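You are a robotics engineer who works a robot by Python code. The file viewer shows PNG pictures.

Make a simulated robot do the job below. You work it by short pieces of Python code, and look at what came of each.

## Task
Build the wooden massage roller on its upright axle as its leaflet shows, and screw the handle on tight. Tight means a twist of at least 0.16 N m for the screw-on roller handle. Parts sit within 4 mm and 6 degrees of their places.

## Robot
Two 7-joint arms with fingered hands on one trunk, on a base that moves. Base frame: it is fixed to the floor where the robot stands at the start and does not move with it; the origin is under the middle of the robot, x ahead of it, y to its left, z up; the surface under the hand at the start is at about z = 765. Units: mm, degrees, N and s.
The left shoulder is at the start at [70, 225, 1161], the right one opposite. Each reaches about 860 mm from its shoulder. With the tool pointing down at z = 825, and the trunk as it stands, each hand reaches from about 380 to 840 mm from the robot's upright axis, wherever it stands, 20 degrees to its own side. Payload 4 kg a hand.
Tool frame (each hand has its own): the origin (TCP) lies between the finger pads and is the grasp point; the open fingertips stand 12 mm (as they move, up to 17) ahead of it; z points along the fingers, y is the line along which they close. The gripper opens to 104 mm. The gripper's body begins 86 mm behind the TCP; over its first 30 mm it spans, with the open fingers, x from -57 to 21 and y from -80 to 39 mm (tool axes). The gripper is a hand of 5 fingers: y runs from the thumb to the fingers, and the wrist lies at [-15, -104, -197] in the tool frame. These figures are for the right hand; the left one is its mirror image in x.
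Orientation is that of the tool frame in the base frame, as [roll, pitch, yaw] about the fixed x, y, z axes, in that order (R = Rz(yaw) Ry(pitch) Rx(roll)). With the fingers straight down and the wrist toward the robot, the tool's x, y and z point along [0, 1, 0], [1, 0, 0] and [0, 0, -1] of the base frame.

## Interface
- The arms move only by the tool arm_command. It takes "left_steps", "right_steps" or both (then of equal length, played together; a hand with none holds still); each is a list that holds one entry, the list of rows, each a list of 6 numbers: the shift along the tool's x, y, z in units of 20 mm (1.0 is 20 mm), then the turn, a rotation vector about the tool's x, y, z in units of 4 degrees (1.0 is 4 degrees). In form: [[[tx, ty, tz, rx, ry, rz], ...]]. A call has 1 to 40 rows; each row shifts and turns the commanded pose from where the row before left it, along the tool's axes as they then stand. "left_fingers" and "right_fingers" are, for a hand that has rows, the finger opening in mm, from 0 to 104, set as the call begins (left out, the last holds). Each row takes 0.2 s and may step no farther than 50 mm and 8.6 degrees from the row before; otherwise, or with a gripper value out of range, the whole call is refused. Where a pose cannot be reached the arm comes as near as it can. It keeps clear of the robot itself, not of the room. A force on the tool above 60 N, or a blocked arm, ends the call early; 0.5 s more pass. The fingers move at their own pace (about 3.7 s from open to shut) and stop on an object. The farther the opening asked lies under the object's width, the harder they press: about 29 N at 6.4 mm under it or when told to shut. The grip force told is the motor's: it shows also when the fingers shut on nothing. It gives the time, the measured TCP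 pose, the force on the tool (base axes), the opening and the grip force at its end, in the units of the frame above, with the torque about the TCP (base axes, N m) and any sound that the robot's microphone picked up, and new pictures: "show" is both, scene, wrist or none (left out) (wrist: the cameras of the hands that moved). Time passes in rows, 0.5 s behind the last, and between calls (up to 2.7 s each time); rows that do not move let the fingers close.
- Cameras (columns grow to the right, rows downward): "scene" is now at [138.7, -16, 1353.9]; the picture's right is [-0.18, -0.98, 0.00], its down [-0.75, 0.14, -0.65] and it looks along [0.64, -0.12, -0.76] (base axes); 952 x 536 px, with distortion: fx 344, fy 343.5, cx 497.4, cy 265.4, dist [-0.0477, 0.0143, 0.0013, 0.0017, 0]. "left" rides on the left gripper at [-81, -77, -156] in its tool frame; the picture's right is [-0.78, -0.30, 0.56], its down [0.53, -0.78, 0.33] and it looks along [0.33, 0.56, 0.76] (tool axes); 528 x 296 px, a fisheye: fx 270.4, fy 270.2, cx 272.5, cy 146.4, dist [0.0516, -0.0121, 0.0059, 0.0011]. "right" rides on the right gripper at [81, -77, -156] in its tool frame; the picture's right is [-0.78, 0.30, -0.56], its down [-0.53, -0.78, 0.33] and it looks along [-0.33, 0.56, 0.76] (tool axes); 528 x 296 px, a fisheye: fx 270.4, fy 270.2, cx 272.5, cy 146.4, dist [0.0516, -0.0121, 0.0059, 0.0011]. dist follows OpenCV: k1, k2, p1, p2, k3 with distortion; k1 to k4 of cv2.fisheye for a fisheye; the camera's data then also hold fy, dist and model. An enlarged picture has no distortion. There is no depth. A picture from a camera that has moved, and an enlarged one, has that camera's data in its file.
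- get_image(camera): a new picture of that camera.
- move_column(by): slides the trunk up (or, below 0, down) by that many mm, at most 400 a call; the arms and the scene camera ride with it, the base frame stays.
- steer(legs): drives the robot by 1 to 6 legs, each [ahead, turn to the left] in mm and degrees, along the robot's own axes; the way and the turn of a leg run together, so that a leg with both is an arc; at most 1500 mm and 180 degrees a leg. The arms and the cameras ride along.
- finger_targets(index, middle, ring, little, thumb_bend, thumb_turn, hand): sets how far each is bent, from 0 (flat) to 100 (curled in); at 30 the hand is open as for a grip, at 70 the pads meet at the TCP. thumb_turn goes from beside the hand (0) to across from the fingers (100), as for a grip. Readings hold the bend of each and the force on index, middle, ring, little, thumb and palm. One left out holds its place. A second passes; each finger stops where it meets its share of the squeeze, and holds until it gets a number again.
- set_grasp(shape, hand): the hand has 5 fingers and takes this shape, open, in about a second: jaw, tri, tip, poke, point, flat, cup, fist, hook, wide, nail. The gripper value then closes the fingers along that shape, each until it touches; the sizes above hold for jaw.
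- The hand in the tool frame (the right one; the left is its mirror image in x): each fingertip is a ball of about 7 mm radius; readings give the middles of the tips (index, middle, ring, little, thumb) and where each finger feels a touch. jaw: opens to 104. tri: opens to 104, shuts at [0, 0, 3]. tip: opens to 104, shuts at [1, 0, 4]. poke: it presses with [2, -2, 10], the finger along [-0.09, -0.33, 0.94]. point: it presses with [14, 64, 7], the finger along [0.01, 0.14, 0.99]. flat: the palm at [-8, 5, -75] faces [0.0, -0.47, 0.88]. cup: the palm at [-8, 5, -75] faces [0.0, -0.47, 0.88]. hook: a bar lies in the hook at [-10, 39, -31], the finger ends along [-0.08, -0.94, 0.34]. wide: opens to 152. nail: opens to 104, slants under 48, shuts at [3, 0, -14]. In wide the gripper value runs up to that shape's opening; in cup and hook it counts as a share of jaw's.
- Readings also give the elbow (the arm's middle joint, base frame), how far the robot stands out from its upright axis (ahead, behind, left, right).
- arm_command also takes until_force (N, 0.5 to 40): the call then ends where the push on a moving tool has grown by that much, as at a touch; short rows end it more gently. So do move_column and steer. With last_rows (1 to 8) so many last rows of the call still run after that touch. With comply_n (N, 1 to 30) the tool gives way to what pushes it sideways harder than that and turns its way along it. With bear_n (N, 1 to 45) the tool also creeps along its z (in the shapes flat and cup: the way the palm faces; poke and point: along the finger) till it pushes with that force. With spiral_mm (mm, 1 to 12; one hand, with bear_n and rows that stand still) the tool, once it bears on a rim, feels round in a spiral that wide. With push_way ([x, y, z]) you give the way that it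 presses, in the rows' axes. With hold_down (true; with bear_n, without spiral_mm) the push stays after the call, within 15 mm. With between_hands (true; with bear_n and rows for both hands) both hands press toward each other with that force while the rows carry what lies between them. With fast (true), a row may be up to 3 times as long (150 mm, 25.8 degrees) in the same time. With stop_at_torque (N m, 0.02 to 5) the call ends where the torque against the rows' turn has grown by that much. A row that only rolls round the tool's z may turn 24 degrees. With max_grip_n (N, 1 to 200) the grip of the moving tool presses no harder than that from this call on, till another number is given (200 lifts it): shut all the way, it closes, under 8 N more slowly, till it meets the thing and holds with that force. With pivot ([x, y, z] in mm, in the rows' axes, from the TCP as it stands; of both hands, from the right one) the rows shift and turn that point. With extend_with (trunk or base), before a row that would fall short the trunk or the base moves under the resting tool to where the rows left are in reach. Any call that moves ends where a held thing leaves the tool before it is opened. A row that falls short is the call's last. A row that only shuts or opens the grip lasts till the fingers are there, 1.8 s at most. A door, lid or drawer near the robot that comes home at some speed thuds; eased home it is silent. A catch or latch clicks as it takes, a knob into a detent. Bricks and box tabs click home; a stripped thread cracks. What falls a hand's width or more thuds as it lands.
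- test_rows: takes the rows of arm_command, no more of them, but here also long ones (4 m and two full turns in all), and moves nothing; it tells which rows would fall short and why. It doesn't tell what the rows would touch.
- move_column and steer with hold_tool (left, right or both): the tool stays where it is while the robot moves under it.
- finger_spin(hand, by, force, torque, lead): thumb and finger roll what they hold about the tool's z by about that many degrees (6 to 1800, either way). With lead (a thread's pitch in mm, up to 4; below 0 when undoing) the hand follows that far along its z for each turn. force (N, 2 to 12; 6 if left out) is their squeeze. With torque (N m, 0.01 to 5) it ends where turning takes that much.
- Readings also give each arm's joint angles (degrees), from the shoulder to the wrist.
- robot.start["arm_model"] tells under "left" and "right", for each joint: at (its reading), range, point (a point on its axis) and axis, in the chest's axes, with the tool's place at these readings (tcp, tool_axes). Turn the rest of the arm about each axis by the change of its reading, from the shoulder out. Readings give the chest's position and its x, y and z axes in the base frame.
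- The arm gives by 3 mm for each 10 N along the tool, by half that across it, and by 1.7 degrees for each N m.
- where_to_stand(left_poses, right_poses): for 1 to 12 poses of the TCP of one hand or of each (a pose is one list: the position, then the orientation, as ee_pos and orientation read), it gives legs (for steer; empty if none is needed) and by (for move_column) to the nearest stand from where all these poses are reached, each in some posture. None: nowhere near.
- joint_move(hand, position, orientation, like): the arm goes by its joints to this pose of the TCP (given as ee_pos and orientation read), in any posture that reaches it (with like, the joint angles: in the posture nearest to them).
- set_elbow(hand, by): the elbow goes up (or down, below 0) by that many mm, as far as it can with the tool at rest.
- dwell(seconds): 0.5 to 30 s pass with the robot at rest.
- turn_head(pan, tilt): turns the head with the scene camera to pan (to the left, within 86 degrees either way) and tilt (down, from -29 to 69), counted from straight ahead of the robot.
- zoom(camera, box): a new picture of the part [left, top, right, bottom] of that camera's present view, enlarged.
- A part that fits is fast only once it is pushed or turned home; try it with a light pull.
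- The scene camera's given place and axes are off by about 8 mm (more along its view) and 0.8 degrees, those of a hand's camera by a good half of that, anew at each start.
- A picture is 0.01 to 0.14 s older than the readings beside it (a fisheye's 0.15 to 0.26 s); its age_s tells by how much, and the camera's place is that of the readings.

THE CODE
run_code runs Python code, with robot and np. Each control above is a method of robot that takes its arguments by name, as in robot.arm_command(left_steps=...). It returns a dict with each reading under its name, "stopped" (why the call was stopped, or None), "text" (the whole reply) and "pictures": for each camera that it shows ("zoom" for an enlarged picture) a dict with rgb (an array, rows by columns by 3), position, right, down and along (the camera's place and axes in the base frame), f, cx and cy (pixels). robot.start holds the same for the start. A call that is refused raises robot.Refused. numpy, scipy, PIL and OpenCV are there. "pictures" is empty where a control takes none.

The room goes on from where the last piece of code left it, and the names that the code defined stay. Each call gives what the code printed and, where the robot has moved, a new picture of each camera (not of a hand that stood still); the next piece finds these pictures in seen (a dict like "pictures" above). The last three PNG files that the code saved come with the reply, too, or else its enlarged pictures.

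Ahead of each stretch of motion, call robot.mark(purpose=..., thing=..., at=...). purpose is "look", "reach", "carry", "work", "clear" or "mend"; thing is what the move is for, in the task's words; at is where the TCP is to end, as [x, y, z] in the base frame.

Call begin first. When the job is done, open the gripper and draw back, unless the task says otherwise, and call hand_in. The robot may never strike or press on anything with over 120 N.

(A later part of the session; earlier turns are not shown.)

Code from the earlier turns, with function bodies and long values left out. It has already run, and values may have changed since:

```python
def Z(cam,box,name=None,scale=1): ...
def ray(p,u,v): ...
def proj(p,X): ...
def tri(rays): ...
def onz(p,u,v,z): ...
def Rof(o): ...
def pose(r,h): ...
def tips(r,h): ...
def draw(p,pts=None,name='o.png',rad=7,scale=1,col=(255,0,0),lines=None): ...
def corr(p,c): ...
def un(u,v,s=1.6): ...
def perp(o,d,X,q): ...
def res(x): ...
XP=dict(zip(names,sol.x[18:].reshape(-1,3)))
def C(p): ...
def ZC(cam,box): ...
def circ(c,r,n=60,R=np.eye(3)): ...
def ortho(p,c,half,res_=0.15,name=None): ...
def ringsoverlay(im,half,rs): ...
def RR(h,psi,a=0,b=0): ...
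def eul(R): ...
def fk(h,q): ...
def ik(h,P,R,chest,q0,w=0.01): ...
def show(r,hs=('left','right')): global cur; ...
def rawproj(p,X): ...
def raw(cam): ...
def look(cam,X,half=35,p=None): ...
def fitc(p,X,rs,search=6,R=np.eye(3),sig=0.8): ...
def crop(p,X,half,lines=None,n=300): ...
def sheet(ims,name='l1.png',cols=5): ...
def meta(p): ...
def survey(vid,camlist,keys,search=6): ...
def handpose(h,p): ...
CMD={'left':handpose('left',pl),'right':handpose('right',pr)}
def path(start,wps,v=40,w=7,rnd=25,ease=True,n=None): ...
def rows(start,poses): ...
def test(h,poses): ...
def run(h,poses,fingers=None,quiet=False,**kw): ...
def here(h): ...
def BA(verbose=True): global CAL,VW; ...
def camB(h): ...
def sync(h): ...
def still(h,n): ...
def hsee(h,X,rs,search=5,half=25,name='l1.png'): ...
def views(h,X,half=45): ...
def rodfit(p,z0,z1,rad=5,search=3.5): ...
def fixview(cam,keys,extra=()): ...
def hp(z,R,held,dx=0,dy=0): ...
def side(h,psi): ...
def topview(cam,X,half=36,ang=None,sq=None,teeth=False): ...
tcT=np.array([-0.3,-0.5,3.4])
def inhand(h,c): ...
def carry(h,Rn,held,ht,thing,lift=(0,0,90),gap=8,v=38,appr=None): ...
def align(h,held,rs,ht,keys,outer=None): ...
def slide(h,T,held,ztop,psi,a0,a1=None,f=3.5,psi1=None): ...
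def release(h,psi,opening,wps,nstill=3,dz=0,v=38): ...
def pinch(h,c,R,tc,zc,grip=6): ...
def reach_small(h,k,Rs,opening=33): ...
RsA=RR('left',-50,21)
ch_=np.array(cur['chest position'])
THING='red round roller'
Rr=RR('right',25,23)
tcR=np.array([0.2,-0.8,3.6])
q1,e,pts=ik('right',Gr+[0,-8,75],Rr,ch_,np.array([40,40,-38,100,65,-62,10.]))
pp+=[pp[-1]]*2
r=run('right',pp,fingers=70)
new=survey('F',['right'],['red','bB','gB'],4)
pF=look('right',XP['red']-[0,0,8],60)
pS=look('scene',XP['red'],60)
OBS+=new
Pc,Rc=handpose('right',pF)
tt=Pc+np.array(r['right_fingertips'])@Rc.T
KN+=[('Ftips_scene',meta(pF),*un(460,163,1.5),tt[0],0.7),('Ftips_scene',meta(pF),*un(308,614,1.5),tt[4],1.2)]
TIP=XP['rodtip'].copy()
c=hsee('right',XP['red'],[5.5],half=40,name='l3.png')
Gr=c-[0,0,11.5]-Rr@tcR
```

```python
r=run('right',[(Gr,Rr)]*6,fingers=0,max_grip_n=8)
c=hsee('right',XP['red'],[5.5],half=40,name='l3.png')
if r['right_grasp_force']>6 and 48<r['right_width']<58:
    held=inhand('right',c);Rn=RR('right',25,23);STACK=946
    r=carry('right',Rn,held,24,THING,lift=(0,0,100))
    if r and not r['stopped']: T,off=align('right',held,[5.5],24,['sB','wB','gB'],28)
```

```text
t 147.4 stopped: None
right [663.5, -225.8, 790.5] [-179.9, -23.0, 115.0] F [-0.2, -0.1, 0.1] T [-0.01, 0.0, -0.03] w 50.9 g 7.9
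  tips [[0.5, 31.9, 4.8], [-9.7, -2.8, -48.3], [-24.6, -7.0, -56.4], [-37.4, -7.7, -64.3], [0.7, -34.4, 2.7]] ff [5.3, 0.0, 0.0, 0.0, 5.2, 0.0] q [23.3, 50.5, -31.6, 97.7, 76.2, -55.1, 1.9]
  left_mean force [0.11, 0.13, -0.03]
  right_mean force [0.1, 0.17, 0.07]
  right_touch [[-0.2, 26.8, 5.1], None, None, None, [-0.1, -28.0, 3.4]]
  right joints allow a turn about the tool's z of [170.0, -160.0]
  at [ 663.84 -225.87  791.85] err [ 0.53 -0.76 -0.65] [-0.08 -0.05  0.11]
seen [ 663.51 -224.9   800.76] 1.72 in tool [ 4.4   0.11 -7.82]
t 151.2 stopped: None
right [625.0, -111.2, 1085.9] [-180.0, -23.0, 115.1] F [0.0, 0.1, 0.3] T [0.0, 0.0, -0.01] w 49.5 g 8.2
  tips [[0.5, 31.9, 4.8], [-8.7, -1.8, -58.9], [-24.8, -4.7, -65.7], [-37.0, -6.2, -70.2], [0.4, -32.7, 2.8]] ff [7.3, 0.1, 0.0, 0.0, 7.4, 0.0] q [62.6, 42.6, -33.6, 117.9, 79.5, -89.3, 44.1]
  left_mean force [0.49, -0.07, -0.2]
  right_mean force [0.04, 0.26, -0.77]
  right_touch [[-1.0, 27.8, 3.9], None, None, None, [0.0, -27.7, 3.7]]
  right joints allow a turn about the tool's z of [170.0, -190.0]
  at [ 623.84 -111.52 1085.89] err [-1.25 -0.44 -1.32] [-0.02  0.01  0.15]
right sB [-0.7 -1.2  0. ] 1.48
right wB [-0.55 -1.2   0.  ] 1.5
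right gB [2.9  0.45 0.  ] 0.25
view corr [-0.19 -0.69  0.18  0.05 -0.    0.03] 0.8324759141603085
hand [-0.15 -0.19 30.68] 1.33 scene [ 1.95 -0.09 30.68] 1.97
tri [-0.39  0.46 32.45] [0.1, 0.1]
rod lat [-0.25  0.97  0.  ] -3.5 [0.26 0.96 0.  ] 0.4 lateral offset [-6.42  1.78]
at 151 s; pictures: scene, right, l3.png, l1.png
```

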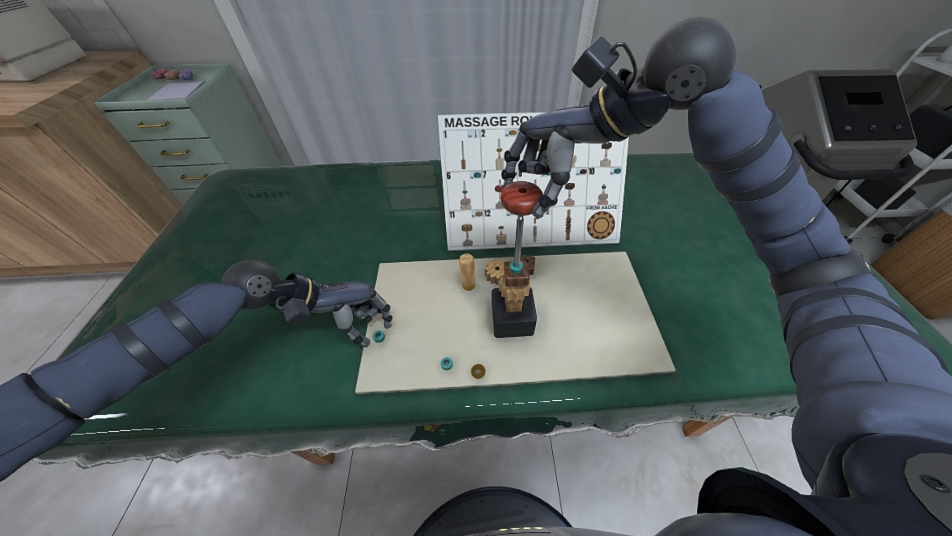

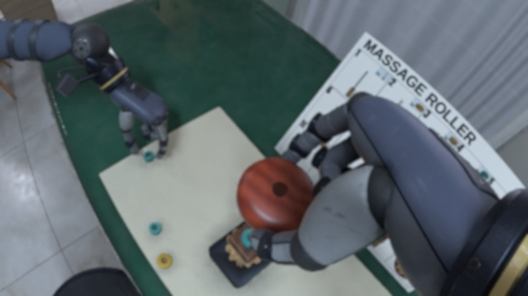

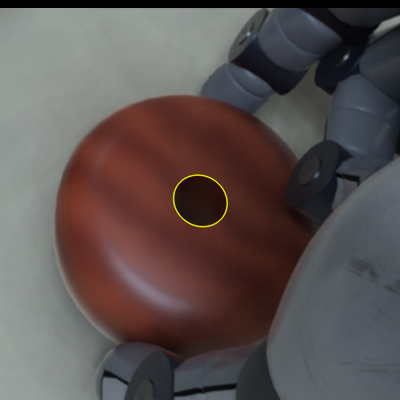

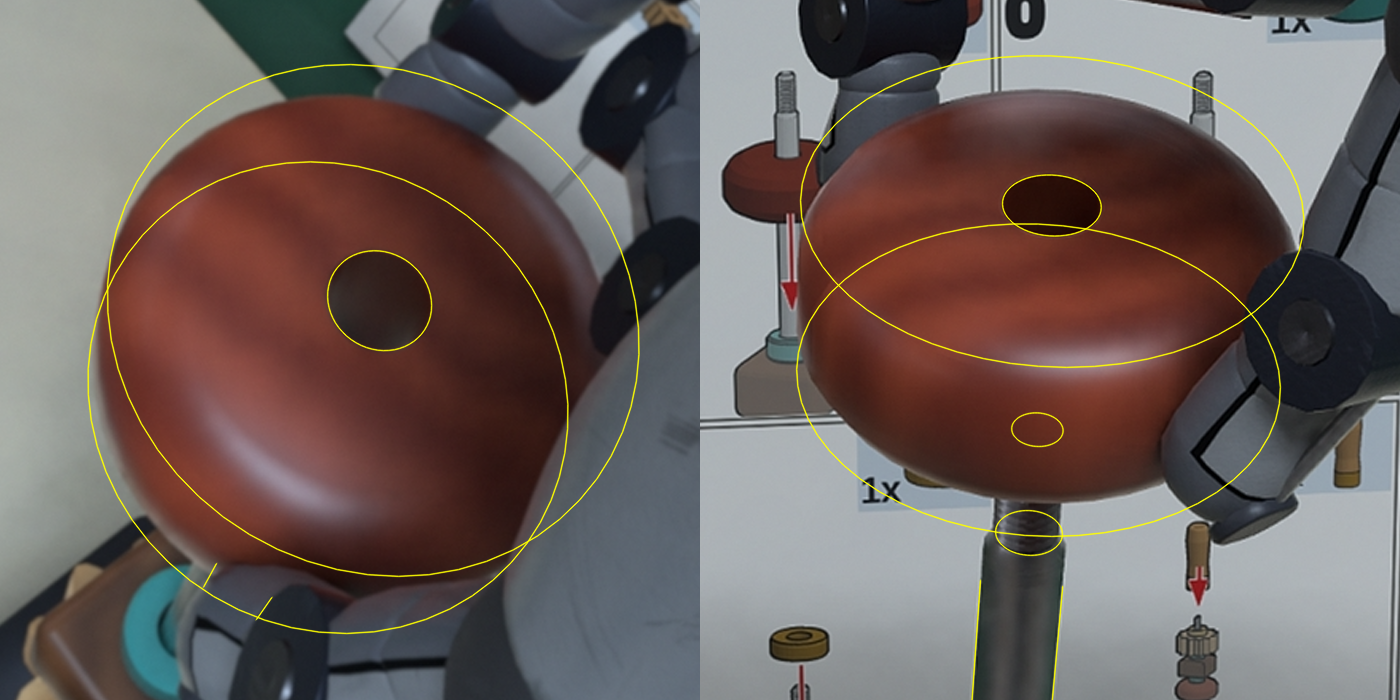

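```python
r=slide('right',TIP+[-0.1,0.2,32.4],held,970,25,23)
views('right',np.r_[TIP[:2],965],55)
```

```text
t 157.1 stopped: None
right [625.0, -111.8, 962.6] [-179.9, -23.0, 115.0] F [0.7, -0.4, -1.0] T [-0.05, 0.0, 0.01] w 49.7 g 7.9
  tips [[1.1, 31.9, 4.3], [-8.7, -1.8, -58.9], [-25.0, -3.3, -64.9], [-37.0, -6.2, -70.2], [-0.1, -33.4, 2.8]] ff [8.2, 0.1, 0.0, 0.0, 8.0, 0.1] q [44.1, 46.6, -37.1, 120.9, 68.5, -74.7, 37.6]
  right_touch [[-0.1, 26.6, 4.5], None, None, None, [-0.1, -27.5, 3.4]]
  right joints allow a turn about the tool's z of [170.0, -200.0]
  at [ 626.48 -112.85  961.51] err [ 1.38 -1.78  0.43] [-0.09 -0.1   0.15]
part top now [ 626.14 -111.89  970.42]
at 157 s; pictures: scene, right, l2.png
```

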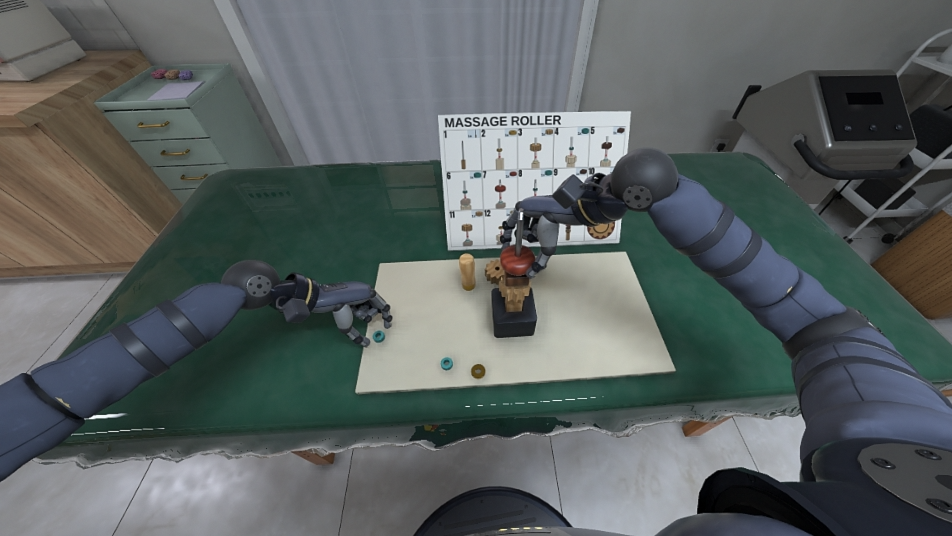

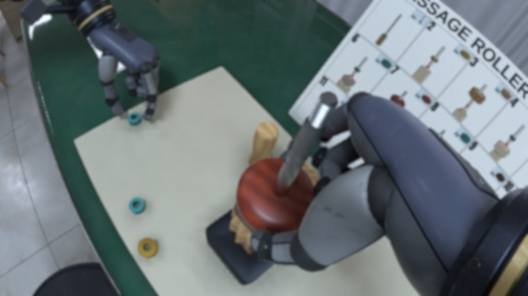

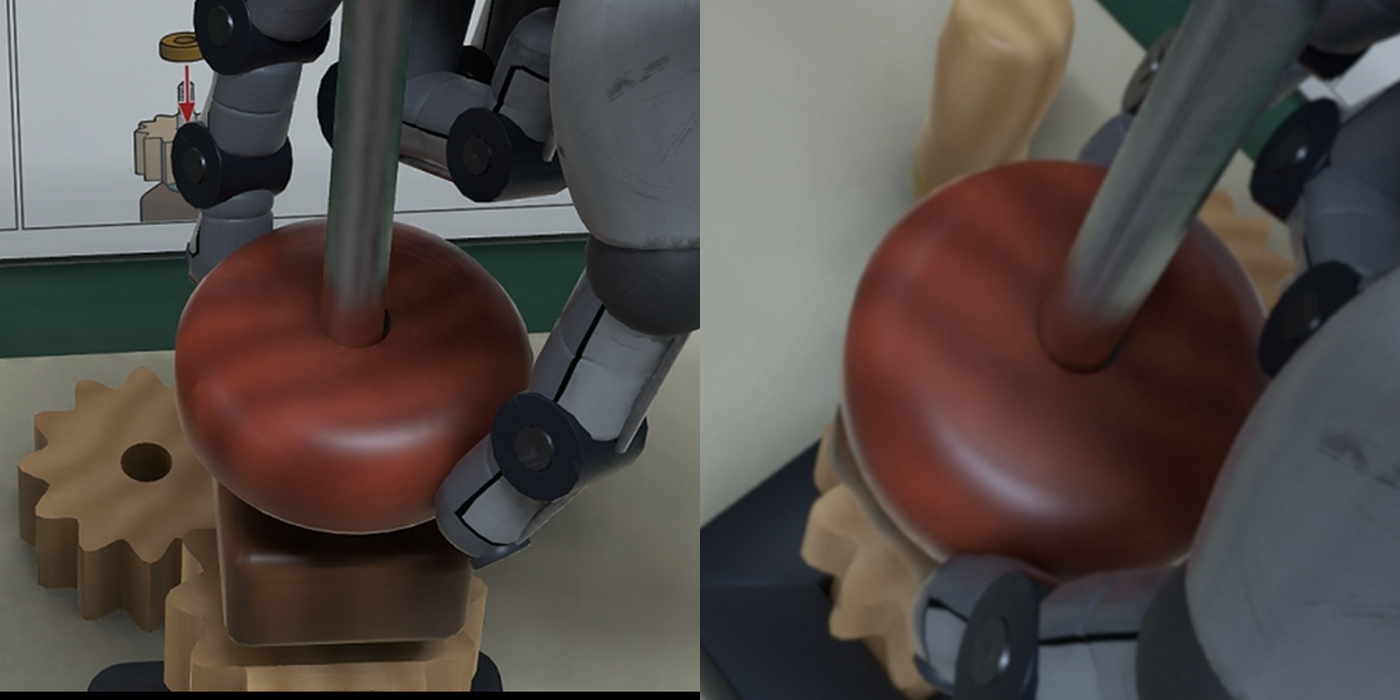

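```python
sync('right');P,R=CMD['right']
Rb=RR('right',70.5,13)
Gb=XP['bB']-[0,0,9]-Rb@tcR
wps=[(P+side('right',25)*52+[0,0,14],R),(Gb+[-12,-12,120],Rb),(Gb+[0,0,50],Rb)]
pp=path(CMD['right'],wps,v=38,rnd=20)
test('right',pp)
test('right',pp+[(Gb,Rb)])
test('right',pp+[(Gb,Rb),(Gb+[0,0,100],Rb),(TIP+[80,-40,40],RR('right',85,13)),(TIP+[0,0,30],RR('right',85,13)),(TIP+[0,0,-65],RR('right',85,13))])
Rg2=RR('right',67,15)
test('right',pp+[(XP['gB']+[0,0,60],Rg2),(XP['gB']-[0,0,5],Rg2)])
q=np.array(cur['right_joint angles'])
for P_,R_ in((Gb,Rb),(TIP+[0,0,40],RR('right',85,13)),(XP['gB'],Rg2)):
    q,e,pts=ik('right',P_,R_,ch_,q);print(q,e,pts[3])
```

```text
every row is in reach
right fingertips at the last pose, as now bent (base frame): [[763.0, -135.0, 841.0], [774.0, -175.0, 900.0], [789.0, -182.0, 902.0], [801.0, -189.0, 905.0], [742.0, -197.0, 842.0]]
every row is in reach
right fingertips at the last pose, as now bent (base frame): [[763.0, -135.0, 791.0], [774.0, -175.0, 850.0], [789.0, -182.0, 852.0], [801.0, -189.0, 855.0], [742.0, -197.0, 792.0]]
every row is in reach
right fingertips at the last pose, as now bent (base frame): [[625.0, -78.0, 995.0], [646.0, -114.0, 1054.0], [663.0, -118.0, 1056.0], [676.0, -121.0, 1059.0], [621.0, -144.0, 995.0]]
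every row is in reach
right fingertips at the last pose, as now bent (base frame): [[753.0, -69.0, 791.0], [763.0, -111.0, 850.0], [778.0, -119.0, 851.0], [790.0, -126.0, 854.0], [728.0, -131.0, 792.0]]
[ 51.95  24.23 -40.07  55.55  81.85 -81.16 -53.65] 0.00963430288805667 [ 471.32 -347.99  984.37]
[  75.28   32.87  -42.72   92.26  106.47 -100.8   -18.07] 0.0020217007151210466 [ 499.66 -392.   1103.  ]
[ 54.94  24.67 -53.67  62.25  88.38 -71.57 -40.58] 0.0018630902181391404 [ 478.52 -347.39  994.61]
at 157 s; pictures: scene
```

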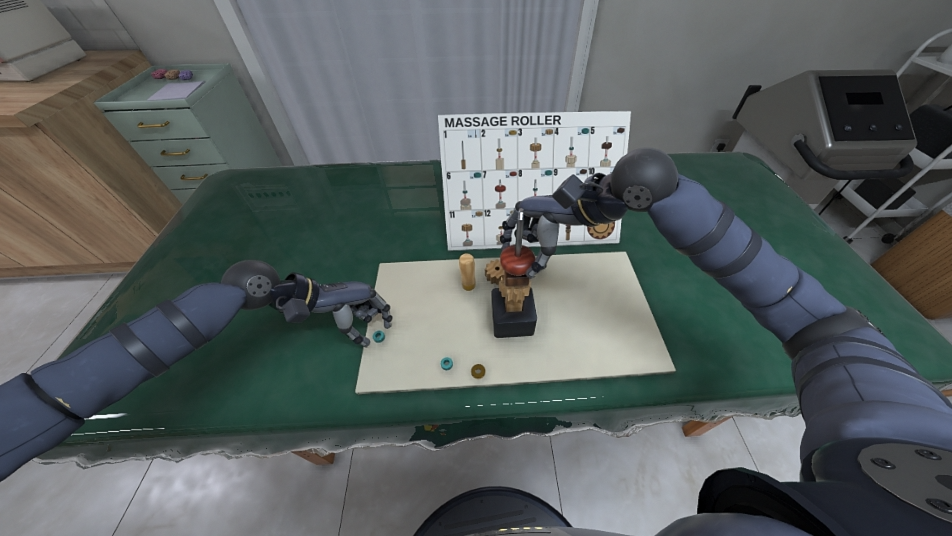

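```python
r=release('right',25,69,wps[:2],nstill=3,dz=1)
THING='dark square block';robot.mark(purpose='reach',thing=THING,at=list(Gb));sync('right')
pp=path(CMD['right'],[(Gb+[0,0,55],Rb),(Gb+[0,0,22],Rb)],v=28);pp+=[pp[-1]]*2
r=run('right',pp,fingers=52)
c=hsee('right',XP['bB'],[5.5],half=40,name='l3.png')
views('right',XP['bB']+[0,20,10],70)
sheet([topview('right',c,40,-19.5,20),crop(look('scene',np.r_[TIP[:2],930],60),np.r_[TIP[:2],930],60,None,400)])
```

```text
t 160.9 stopped: None
right [743.0, -176.4, 914.0] [180.0, -13.3, 160.6] F [0.1, 0.0, -0.3] T [-0.05, 0.01, -0.05] w 70.6 g 0.0
  tips [[0.4, 41.6, 3.9], [-8.5, -2.8, -46.7], [-25.3, -6.9, -55.9], [-35.8, -9.0, -61.7], [-0.3, -43.2, 2.3]] ff [0.0, 0.1, 0.0, 0.0, 0.1, 0.1] q [60.0, 31.7, -42.2, 68.6, 89.2, -88.9, -40.6]
  right joints allow a turn about the tool's z of [190.0, -50.0]
  at [ 741.42 -175.64  915.85] err [-0.9   1.55  0.6 ] [0.07 0.24 0.14]
t 162.7 stopped: None
right [755.5, -167.0, 815.0] [-179.9, -12.9, 160.5] F [-0.6, 1.5, -0.3] T [0.01, -0.01, -0.01] w 51.5 g 0.0
  tips [[0.0, 32.7, 4.4], [-8.5, -2.8, -46.7], [-24.8, -7.2, -54.9], [-35.8, -7.8, -61.9], [-1.0, -34.4, 2.9]] ff [0.1, 0.0, 0.0, 0.0, 0.1, 0.1] q [54.7, 26.3, -43.7, 57.5, 85.4, -81.1, -51.3]
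  left_mean force [0.07, -0.29, -0.61]
  right_mean force [-0.39, -0.07, -0.24]
  right joints allow a turn about the tool's z of [180.0, -30.0]
  at [ 755.51 -166.69  815.66] err [ 1.19 -1.5  -1.59] [-0.05 -0.13  0.06]
seen [ 753.5  -166.66  800.79] 1.88 in tool [-1.46 -0.64 14.92]
at 163 s; pictures: scene, right, l3.png, l2.png, l1.png
```

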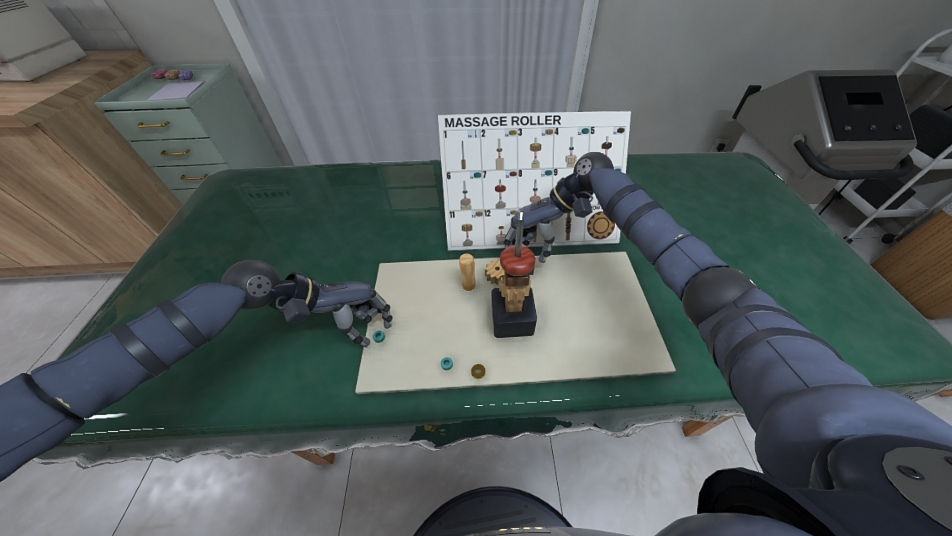

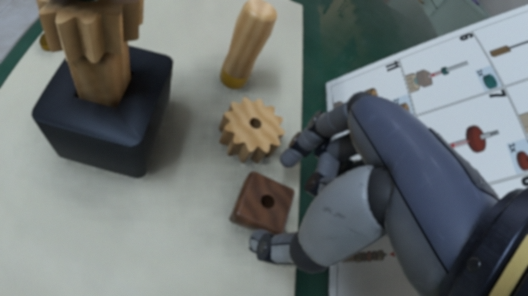

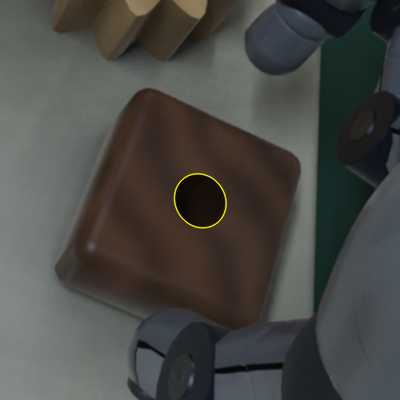

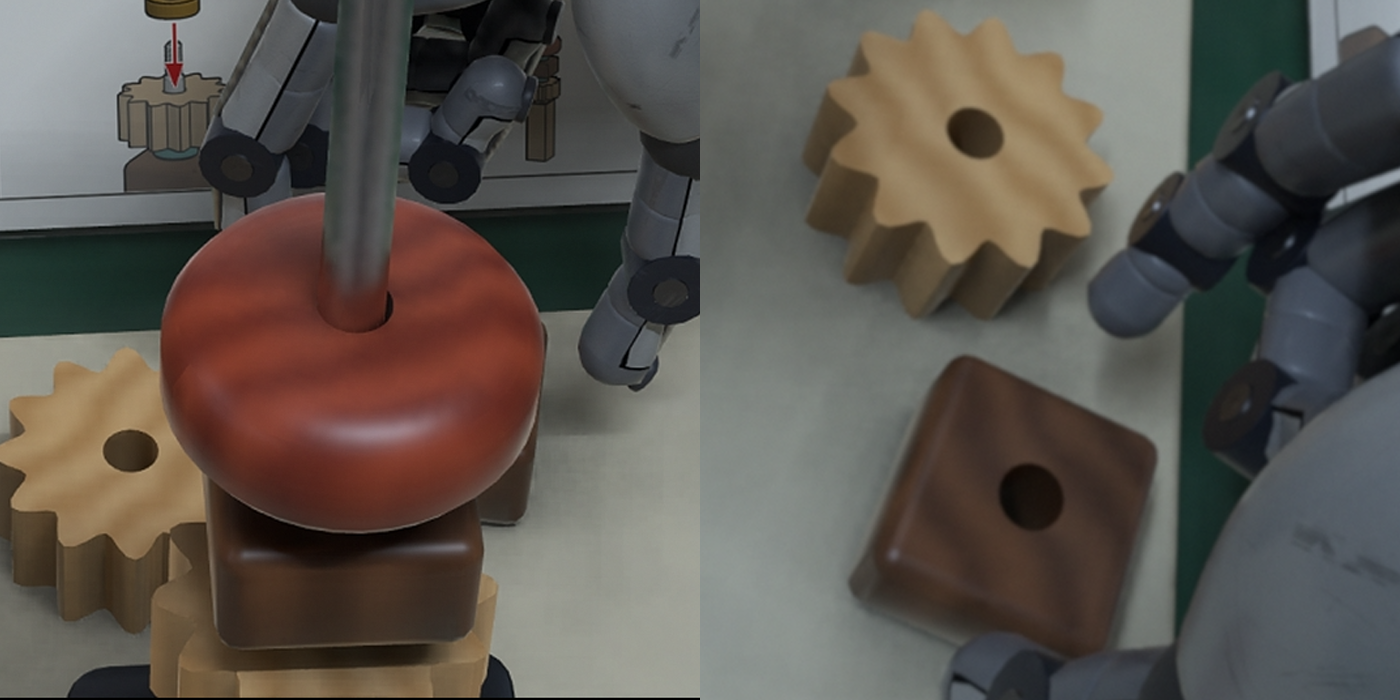

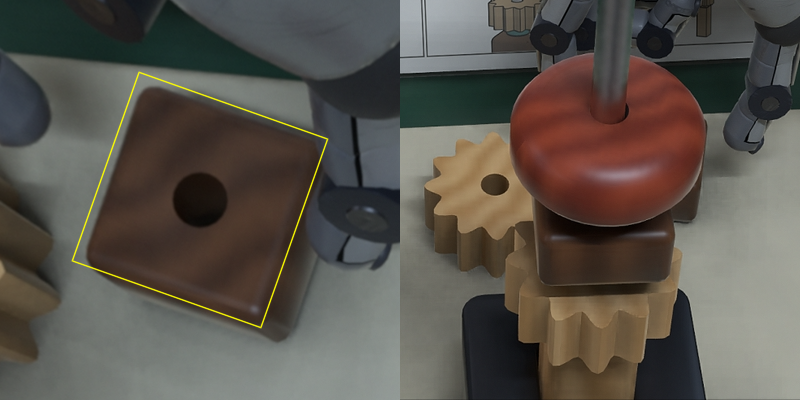

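```python
cB=c.copy();THING='teal spacer'
robot.mark(purpose='reach',thing=THING,at=list(XP['sA']+[1,1,2]))
c=hsee('left',XP['sA'],[5.5],half=30,name='l3.png')
r=pinch('left',c,RsA,np.array([-0.2,-1.0,3.6]),785.2)
c=hsee('left',XP['sA'],[5.5],half=30,name='l3.png')
if r['left_grasp_force']>2.5 and 15<r['left_width']<22:
    held=(inhand('left',c)+np.array([-0.8,-1.2,2.0]))/2;Rn=RR('left',-50,21);STACK=970
    r=carry('left',Rn,held,10,THING,lift=(0,-15,70))
    if r and not r['stopped']: T,off=align('left',held,[5.5],10,[],11)
```

```text
seen [625.93 151.76 786.8 ] 1.88 in tool [ 3.07  1.38 11.74]
t 164.8 stopped: stopped in row 8 (left hand): the force on the tool changed by as much as was asked; the commanded pose now lies on the row's line, as far along as the tool got
left [629.3, 150.8, 789.0] [-179.7, 21.0, 40.4] F [-0.4, -0.4, 0.5] T [-0.01, 0.0, -0.03] w 36.5 g 0.1
  tips [[0.1, 24.0, 4.3], [9.0, -4.3, -48.3], [25.1, -7.8, -55.7], [35.6, -8.2, -62.6], [-0.6, -25.3, 2.4]] ff [0.1, 0.0, 0.0, 0.1, 0.0, 0.1] q [49.8, 52.7, -69.3, 97.4, 94.0, -48.1, -13.3]
  left joints allow a turn about the tool's z of [150.0, -180.0]
  stopped in row 8 (left hand) the force on the tool changed by as much as was asked; the commanded pose now lies on the row's line, as far along as the tool got
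  at [628.54 151.57 788.89] err [ 0.83 -0.38  4.52] [0.22 0.12 0.39]
t 167.3 stopped: None
left [628.8, 151.0, 789.2] [-179.8, 21.0, 40.4] F [0.4, -0.3, 3.3] T [0.01, -0.03, -0.05] w 14.7 g 5.8
  tips [[-0.7, 14.3, 4.6], [8.8, -2.0, -58.4], [24.8, -5.1, -64.8], [37.3, -4.9, -69.7], [0.2, -17.6, 2.0]] ff [9.1, 0.0, 0.1, 0.0, 6.2, 0.0] q [49.7, 52.8, -69.2, 97.5, 94.1, -48.0, -13.4]
  left_mean force [-0.07, -0.13, 3.2]
  left_touch [[0.9, 10.8, 6.9], None, None, None, [0.4, -13.1, 4.2]]
  right_mean force [0.04, 0.23, -0.06]
  left joints allow a turn about the tool's z of [150.0, -180.0]
  at [627.67 151.47 789.79] err [-1.25  0.29  0.84] [0.16 0.07 0.37]
seen [625.98 151.36 786.8 ] 1.77 in tool [-0.19 -1.    3.27]
at 167 s; pictures: scene, left, l3.png
```

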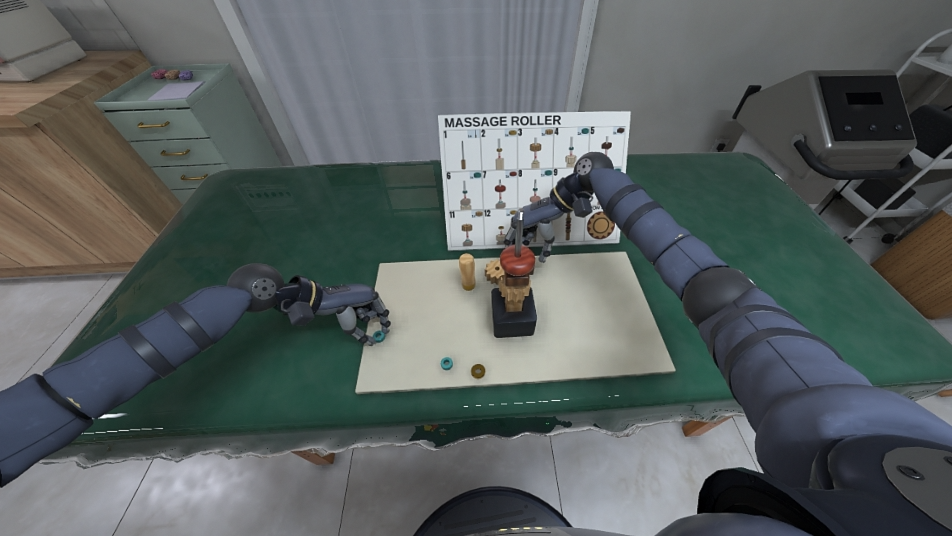

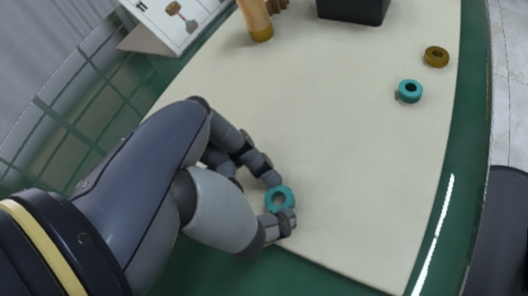

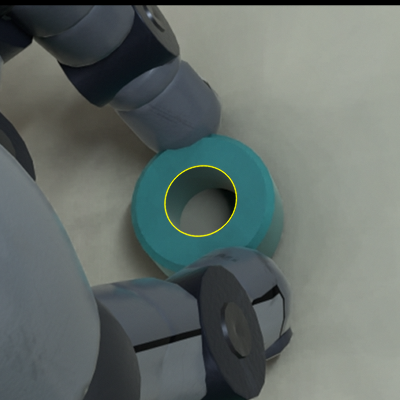

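```python
held=(inhand('left',c)+np.array([-0.8,-1.2,2.0]))/2;Rn=RR('left',-50,21);STACK=970
r=carry('left',Rn,held,10,THING,lift=(0,-15,70))
if r and not r['stopped']: T,off=align('left',held,[5.5],10,[],11)
```

```text
t 171.2 stopped: None
left [627.7, -111.2, 1082.2] [-179.7, 21.0, 40.4] F [0.6, -0.3, 0.3] T [-0.02, 0.02, -0.02] w 17.3 g 3.3
  tips [[-1.8, 13.6, 4.4], [8.5, -3.7, -54.0], [25.0, -6.2, -61.0], [36.6, -7.3, -68.0], [-0.8, -18.2, 3.1]] ff [3.3, 0.0, 0.0, 0.0, 3.2, 0.1] q [87.4, 16.4, -68.6, 94.2, 87.5, -69.3, 34.7]
  left_mean force [0.12, -0.23, 0.03]
  left_touch [[-0.8, 8.8, 3.9], None, None, None, [0.0, -12.6, 4.4]]
  right_mean force [-0.49, 0.01, -0.09]
  left joints allow a turn about the tool's z of [110.0, -130.0]
  at [ 627.28 -110.16 1081.77] err [ 0.72 -0.1  -2.64] [0.22 0.22 0.43]
hand [ 0.62  0.24 15.37] 1.52 scene [ 1.57 -0.31 15.37] 1.73
tri [ 0.24  0.28 16.43] [0.2, 0.2]
rod lat [0.6 0.8 0. ] 0.4 [0.26 0.96 0.  ] 0.2 lateral offset [ 0.61 -0.26]
at 171 s; pictures: scene, left, l1.png
```

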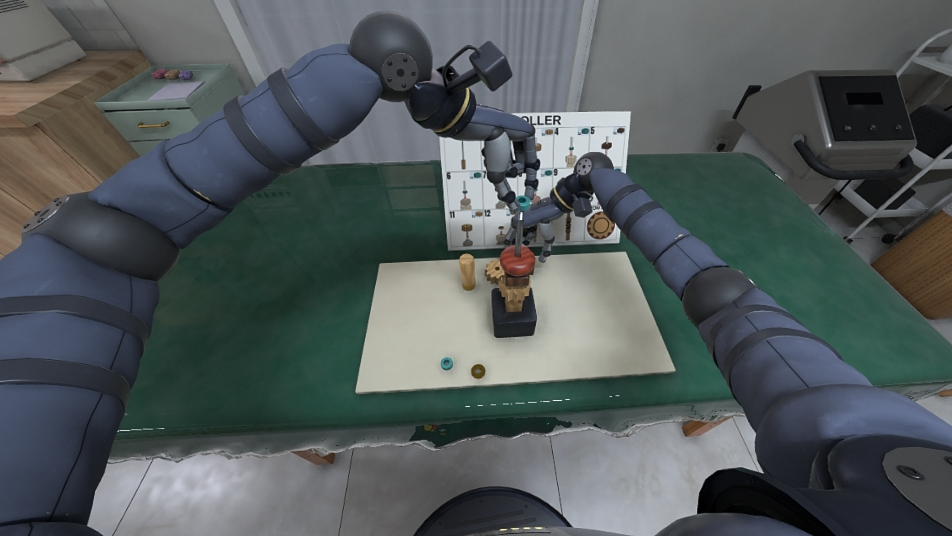

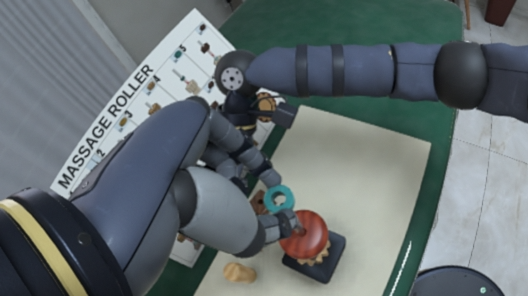

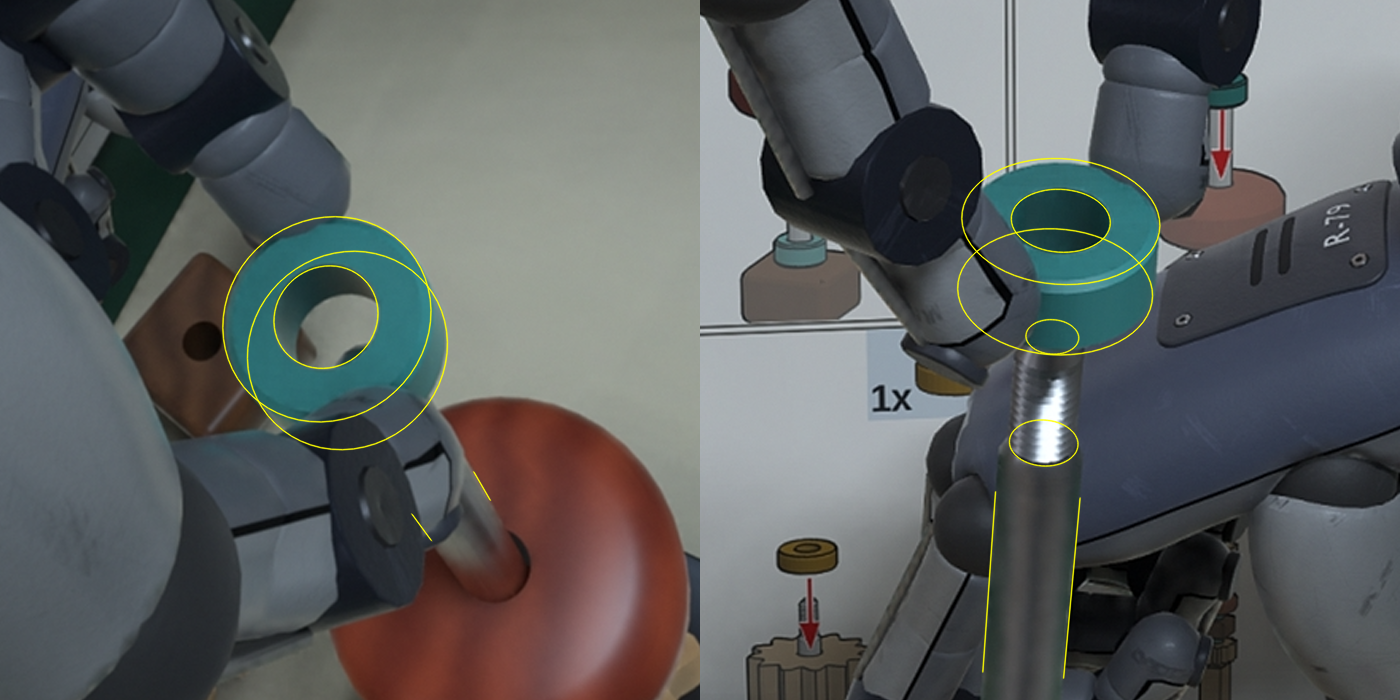

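```python
r=slide('left',TIP+[0.3,0.1,16.4],held,980.5,-50,21,f=3)
views('left',np.r_[TIP[:2],980],50)
```

```text
t 176.2 stopped: None
left [627.9, -111.9, 982.8] [-179.7, 21.0, 40.4] F [-1.7, 0.9, 2.2] T [0.01, 0.04, -0.02] w 16.8 g 2.8
  tips [[-1.0, 14.7, 4.0], [8.5, -3.7, -54.0], [25.0, -6.2, -61.0], [36.6, -7.3, -68.0], [-0.6, -18.6, 3.1]] ff [3.6, 0.0, 0.0, 0.0, 5.1, 0.0] q [77.2, 18.4, -73.6, 97.2, 78.7, -61.9, 33.4]
  left_touch [[-1.5, 10.8, 4.7], None, None, None, [2.7, -15.1, 6.6]]
  left joints allow a turn about the tool's z of [120.0, -140.0]
  at [ 628.2  -111.7   983.11] err [ 1.64 -1.64  0.32] [0.13 0.16 0.38]
part top now [ 626.41 -111.77  980.83]
at 176 s; pictures: scene, left, l2.png
```

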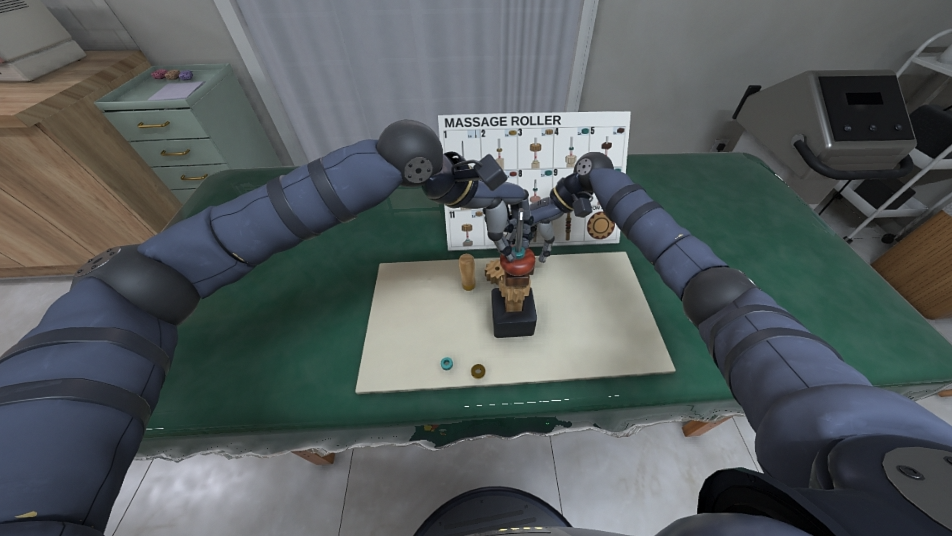

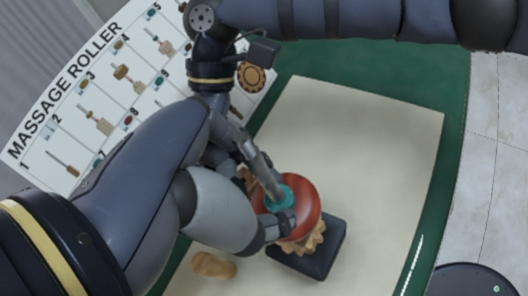

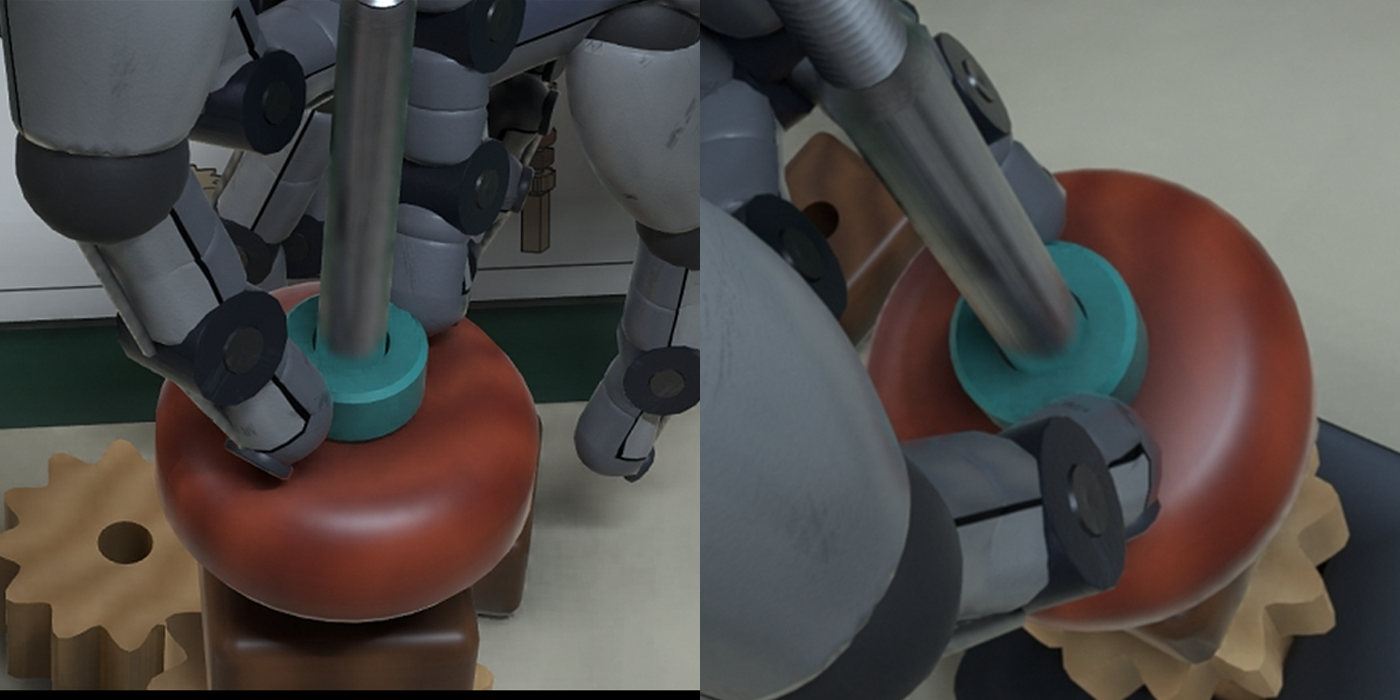

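```python
sync('left');P,R=CMD['left'];RsB=RR('left',-50,16)
G=np.r_[XP['sB'][:2],785.3]-RsB@tcT
r=release('left',-50,34,[(P+side('left',-50)*34+[0,0,18],R),(np.array([612,-10,985.]),R),(G+[4,2,75],RsB),(G+[0,0,8],RsB)],nstill=2,dz=-1.2,v=42)
THING='dark square block';robot.mark(purpose='reach',thing=THING,at=list(Gb))
c=hsee('right',XP['bB'],[5.5],half=40,name='l3.png')
Gb=c-[0,0,9]-Rb@tcR
pp=path(CMD['right'],[(Gb,Rb)],v=14);pp+=[pp[-1]]
r=run('right',pp)
c=hsee('right',XP['bB'],[5.5],half=40,name='l3.png')
Gb=c-[0,0,9]-Rb@tcR;print(Gb-CMD['right'][0])
r=run('right',[(Gb,Rb)]*5,fingers=0,max_grip_n=8)
c=hsee('right',XP['bB'],[5.5],half=40,name='l3.png')
sheet([topview('right',c,40,-19.5,20),crop(look('scene',np.r_[TIP[:2],950],60),np.r_[TIP[:2],950],60,None,400)])
```

```text
t 178.9 stopped: None
left [550.2, 29.5, 796.9] [-179.9, 16.2, 40.3] F [0.5, 0.6, 0.8] T [-0.02, -0.02, -0.01] w 32.6 g 0.0
  tips [[0.2, 23.4, 3.8], [9.6, -4.4, -47.4], [25.1, -6.9, -55.9], [35.7, -8.3, -62.0], [0.2, -25.7, 2.8]] ff [0.0, 0.0, 0.0, 0.0, 0.0, 0.1] q [54.1, 44.4, -82.0, 117.0, 57.8, -46.1, 28.3]
  left joints allow a turn about the tool's z of [190.0, -140.0]
  at [550.74  30.46 796.05] err [-0.04  3.15 -0.43] [-0.05  0.05  0.3 ]
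seen [ 753.55 -165.71  800.79] 1.87 in tool [-1.2   0.28 15.3 ]
t 180.0 stopped: None
right [756.1, -165.9, 794.3] [-179.9, -13.0, 160.5] F [-1.0, 0.0, -0.2] T [0.01, 0.01, 0.0] w 51.5 g 0.0
  tips [[0.0, 32.7, 4.4], [-8.5, -2.8, -46.7], [-24.8, -7.2, -54.9], [-35.8, -7.8, -61.9], [-1.0, -34.4, 2.9]] ff [0.0, 0.0, 0.0, 0.0, 0.0, 0.1] q [53.6, 25.2, -43.8, 55.2, 84.9, -79.7, -53.4]
  right joints allow a turn about the tool's z of [180.0, -30.0]
  at [ 754.64 -164.06  795.46] err [-0.13  1.22  0.21] [ 0.03 -0.07  0.14]
seen [ 751.4  -165.31  800.79] 1.74 in tool [ 3.76 -2.24 -4.6 ]
[-2.02 -0.82 -0.21]
t 181.5 stopped: None
right [753.4, -165.0, 794.3] [-179.9, -12.9, 160.4] F [-0.3, -0.4, 0.2] T [0.02, -0.02, -0.02] w 37.9 g 7.7
  tips [[0.0, 23.6, 3.7], [-8.8, -2.6, -52.0], [-24.5, -7.1, -60.2], [-35.7, -7.8, -65.6], [-0.3, -25.8, 2.6]] ff [6.6, 0.0, 0.1, 0.1, 6.5, 0.1] q [53.3, 25.5, -43.8, 56.0, 84.9, -79.6, -53.0]
  left_mean force [0.07, -0.02, 0.08]
  right_mean force [-0.23, -0.16, 0.26]
  right_touch [[0.8, 19.5, 4.6], None, None, None, [0.4, -20.6, 1.9]]
  right joints allow a turn about the tool's z of [180.0, -30.0]
  at [ 752.92 -165.15  794.42] err [ 0.3  -0.26 -0.83] [ 0.04 -0.19  0.04]
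seen [ 753.35 -165.26  800.79] 1.77 in tool [ 0.98  0.06 -6.3 ]
at 181 s; pictures: scene, right, left, l3.png, l1.png
```

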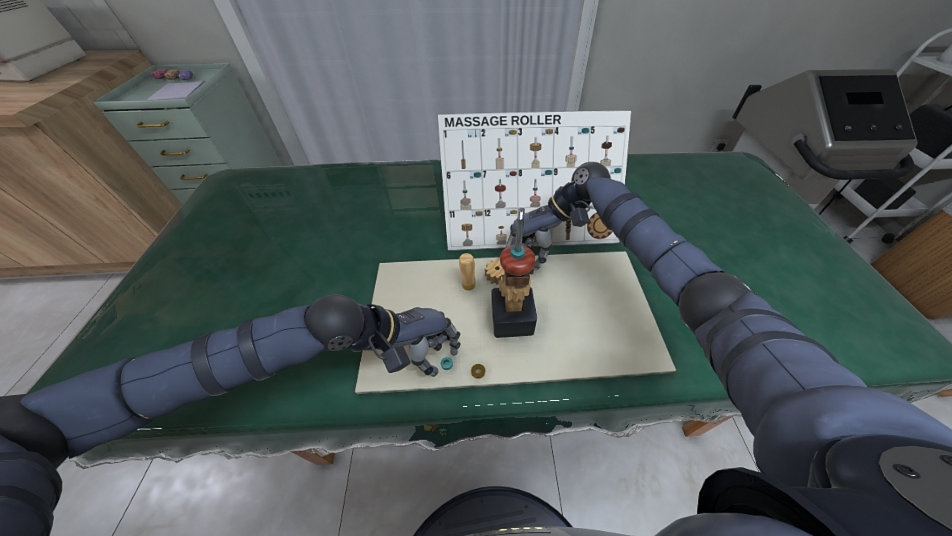

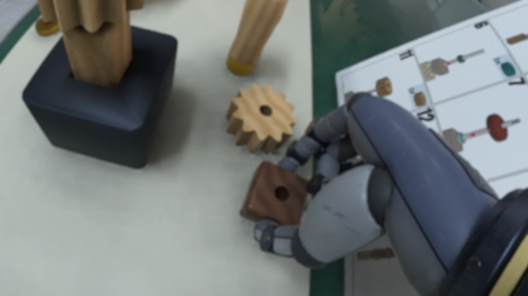

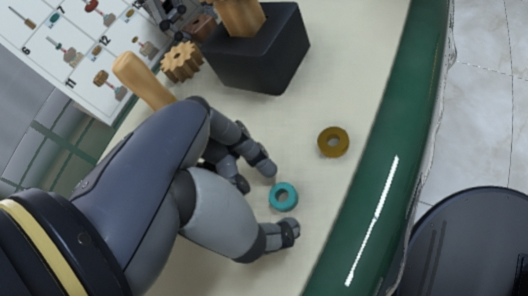

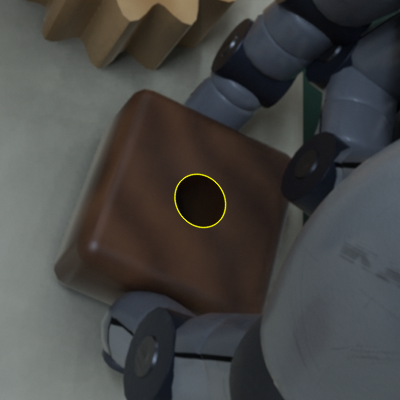

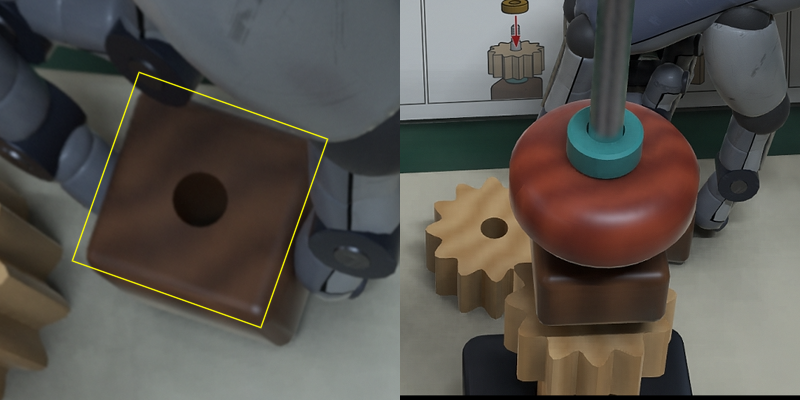

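```python
held=inhand('right',c);Rn=RR('right',85,13);STACK=980
r=carry('right',Rn,held,24,THING,lift=(-3,-2,90))
if r and not r['stopped']: T,off=align('right',held,[5.5],24,['wB'],20)
```

```text
t 185.0 stopped: None
right [624.4, -109.9, 1089.7] [-179.9, -13.1, 175.0] F [0.5, -0.4, 0.4] T [0.04, -0.02, 0.02] w 37.4 g 7.9
  tips [[0.0, 23.6, 3.7], [-9.0, -1.7, -58.0], [-24.7, -4.1, -65.5], [-37.3, -4.5, -71.2], [-0.2, -25.9, 1.5]] ff [6.7, 0.0, 0.0, 0.0, 6.7, 0.1] q [75.0, 34.2, -45.1, 93.0, 106.9, -98.6, -19.2]
  left_mean force [0.22, -0.1, -0.2]
  right_mean force [-0.3, -0.07, -0.41]
  right_touch [[0.0, 18.6, 3.9], None, None, None, [-0.5, -20.9, 1.8]]
  right joints allow a turn about the tool's z of [210.0, -80.0]
  at [ 623.7  -109.44 1089.94] err [-0.6   0.7   0.18] [-0.02 -0.01  0.04]
right wB [0.35 1.5  0.  ] 1.24
view corr [0. 0. 0. 0. 0. 0.] 0.0
hand [-0.5   0.85 32.18] 1.46 scene [-1.   -0.25 32.18] 2.0
tri [-1.03  0.17 32.67] [0.5, 0.5]
rod lat [-0.81  0.59  0.  ] 0.35 [0.26 0.96 0.  ] 0.1 lateral offset [-0.95 -0.37]
at 185 s; pictures: scene, right, l1.png
```

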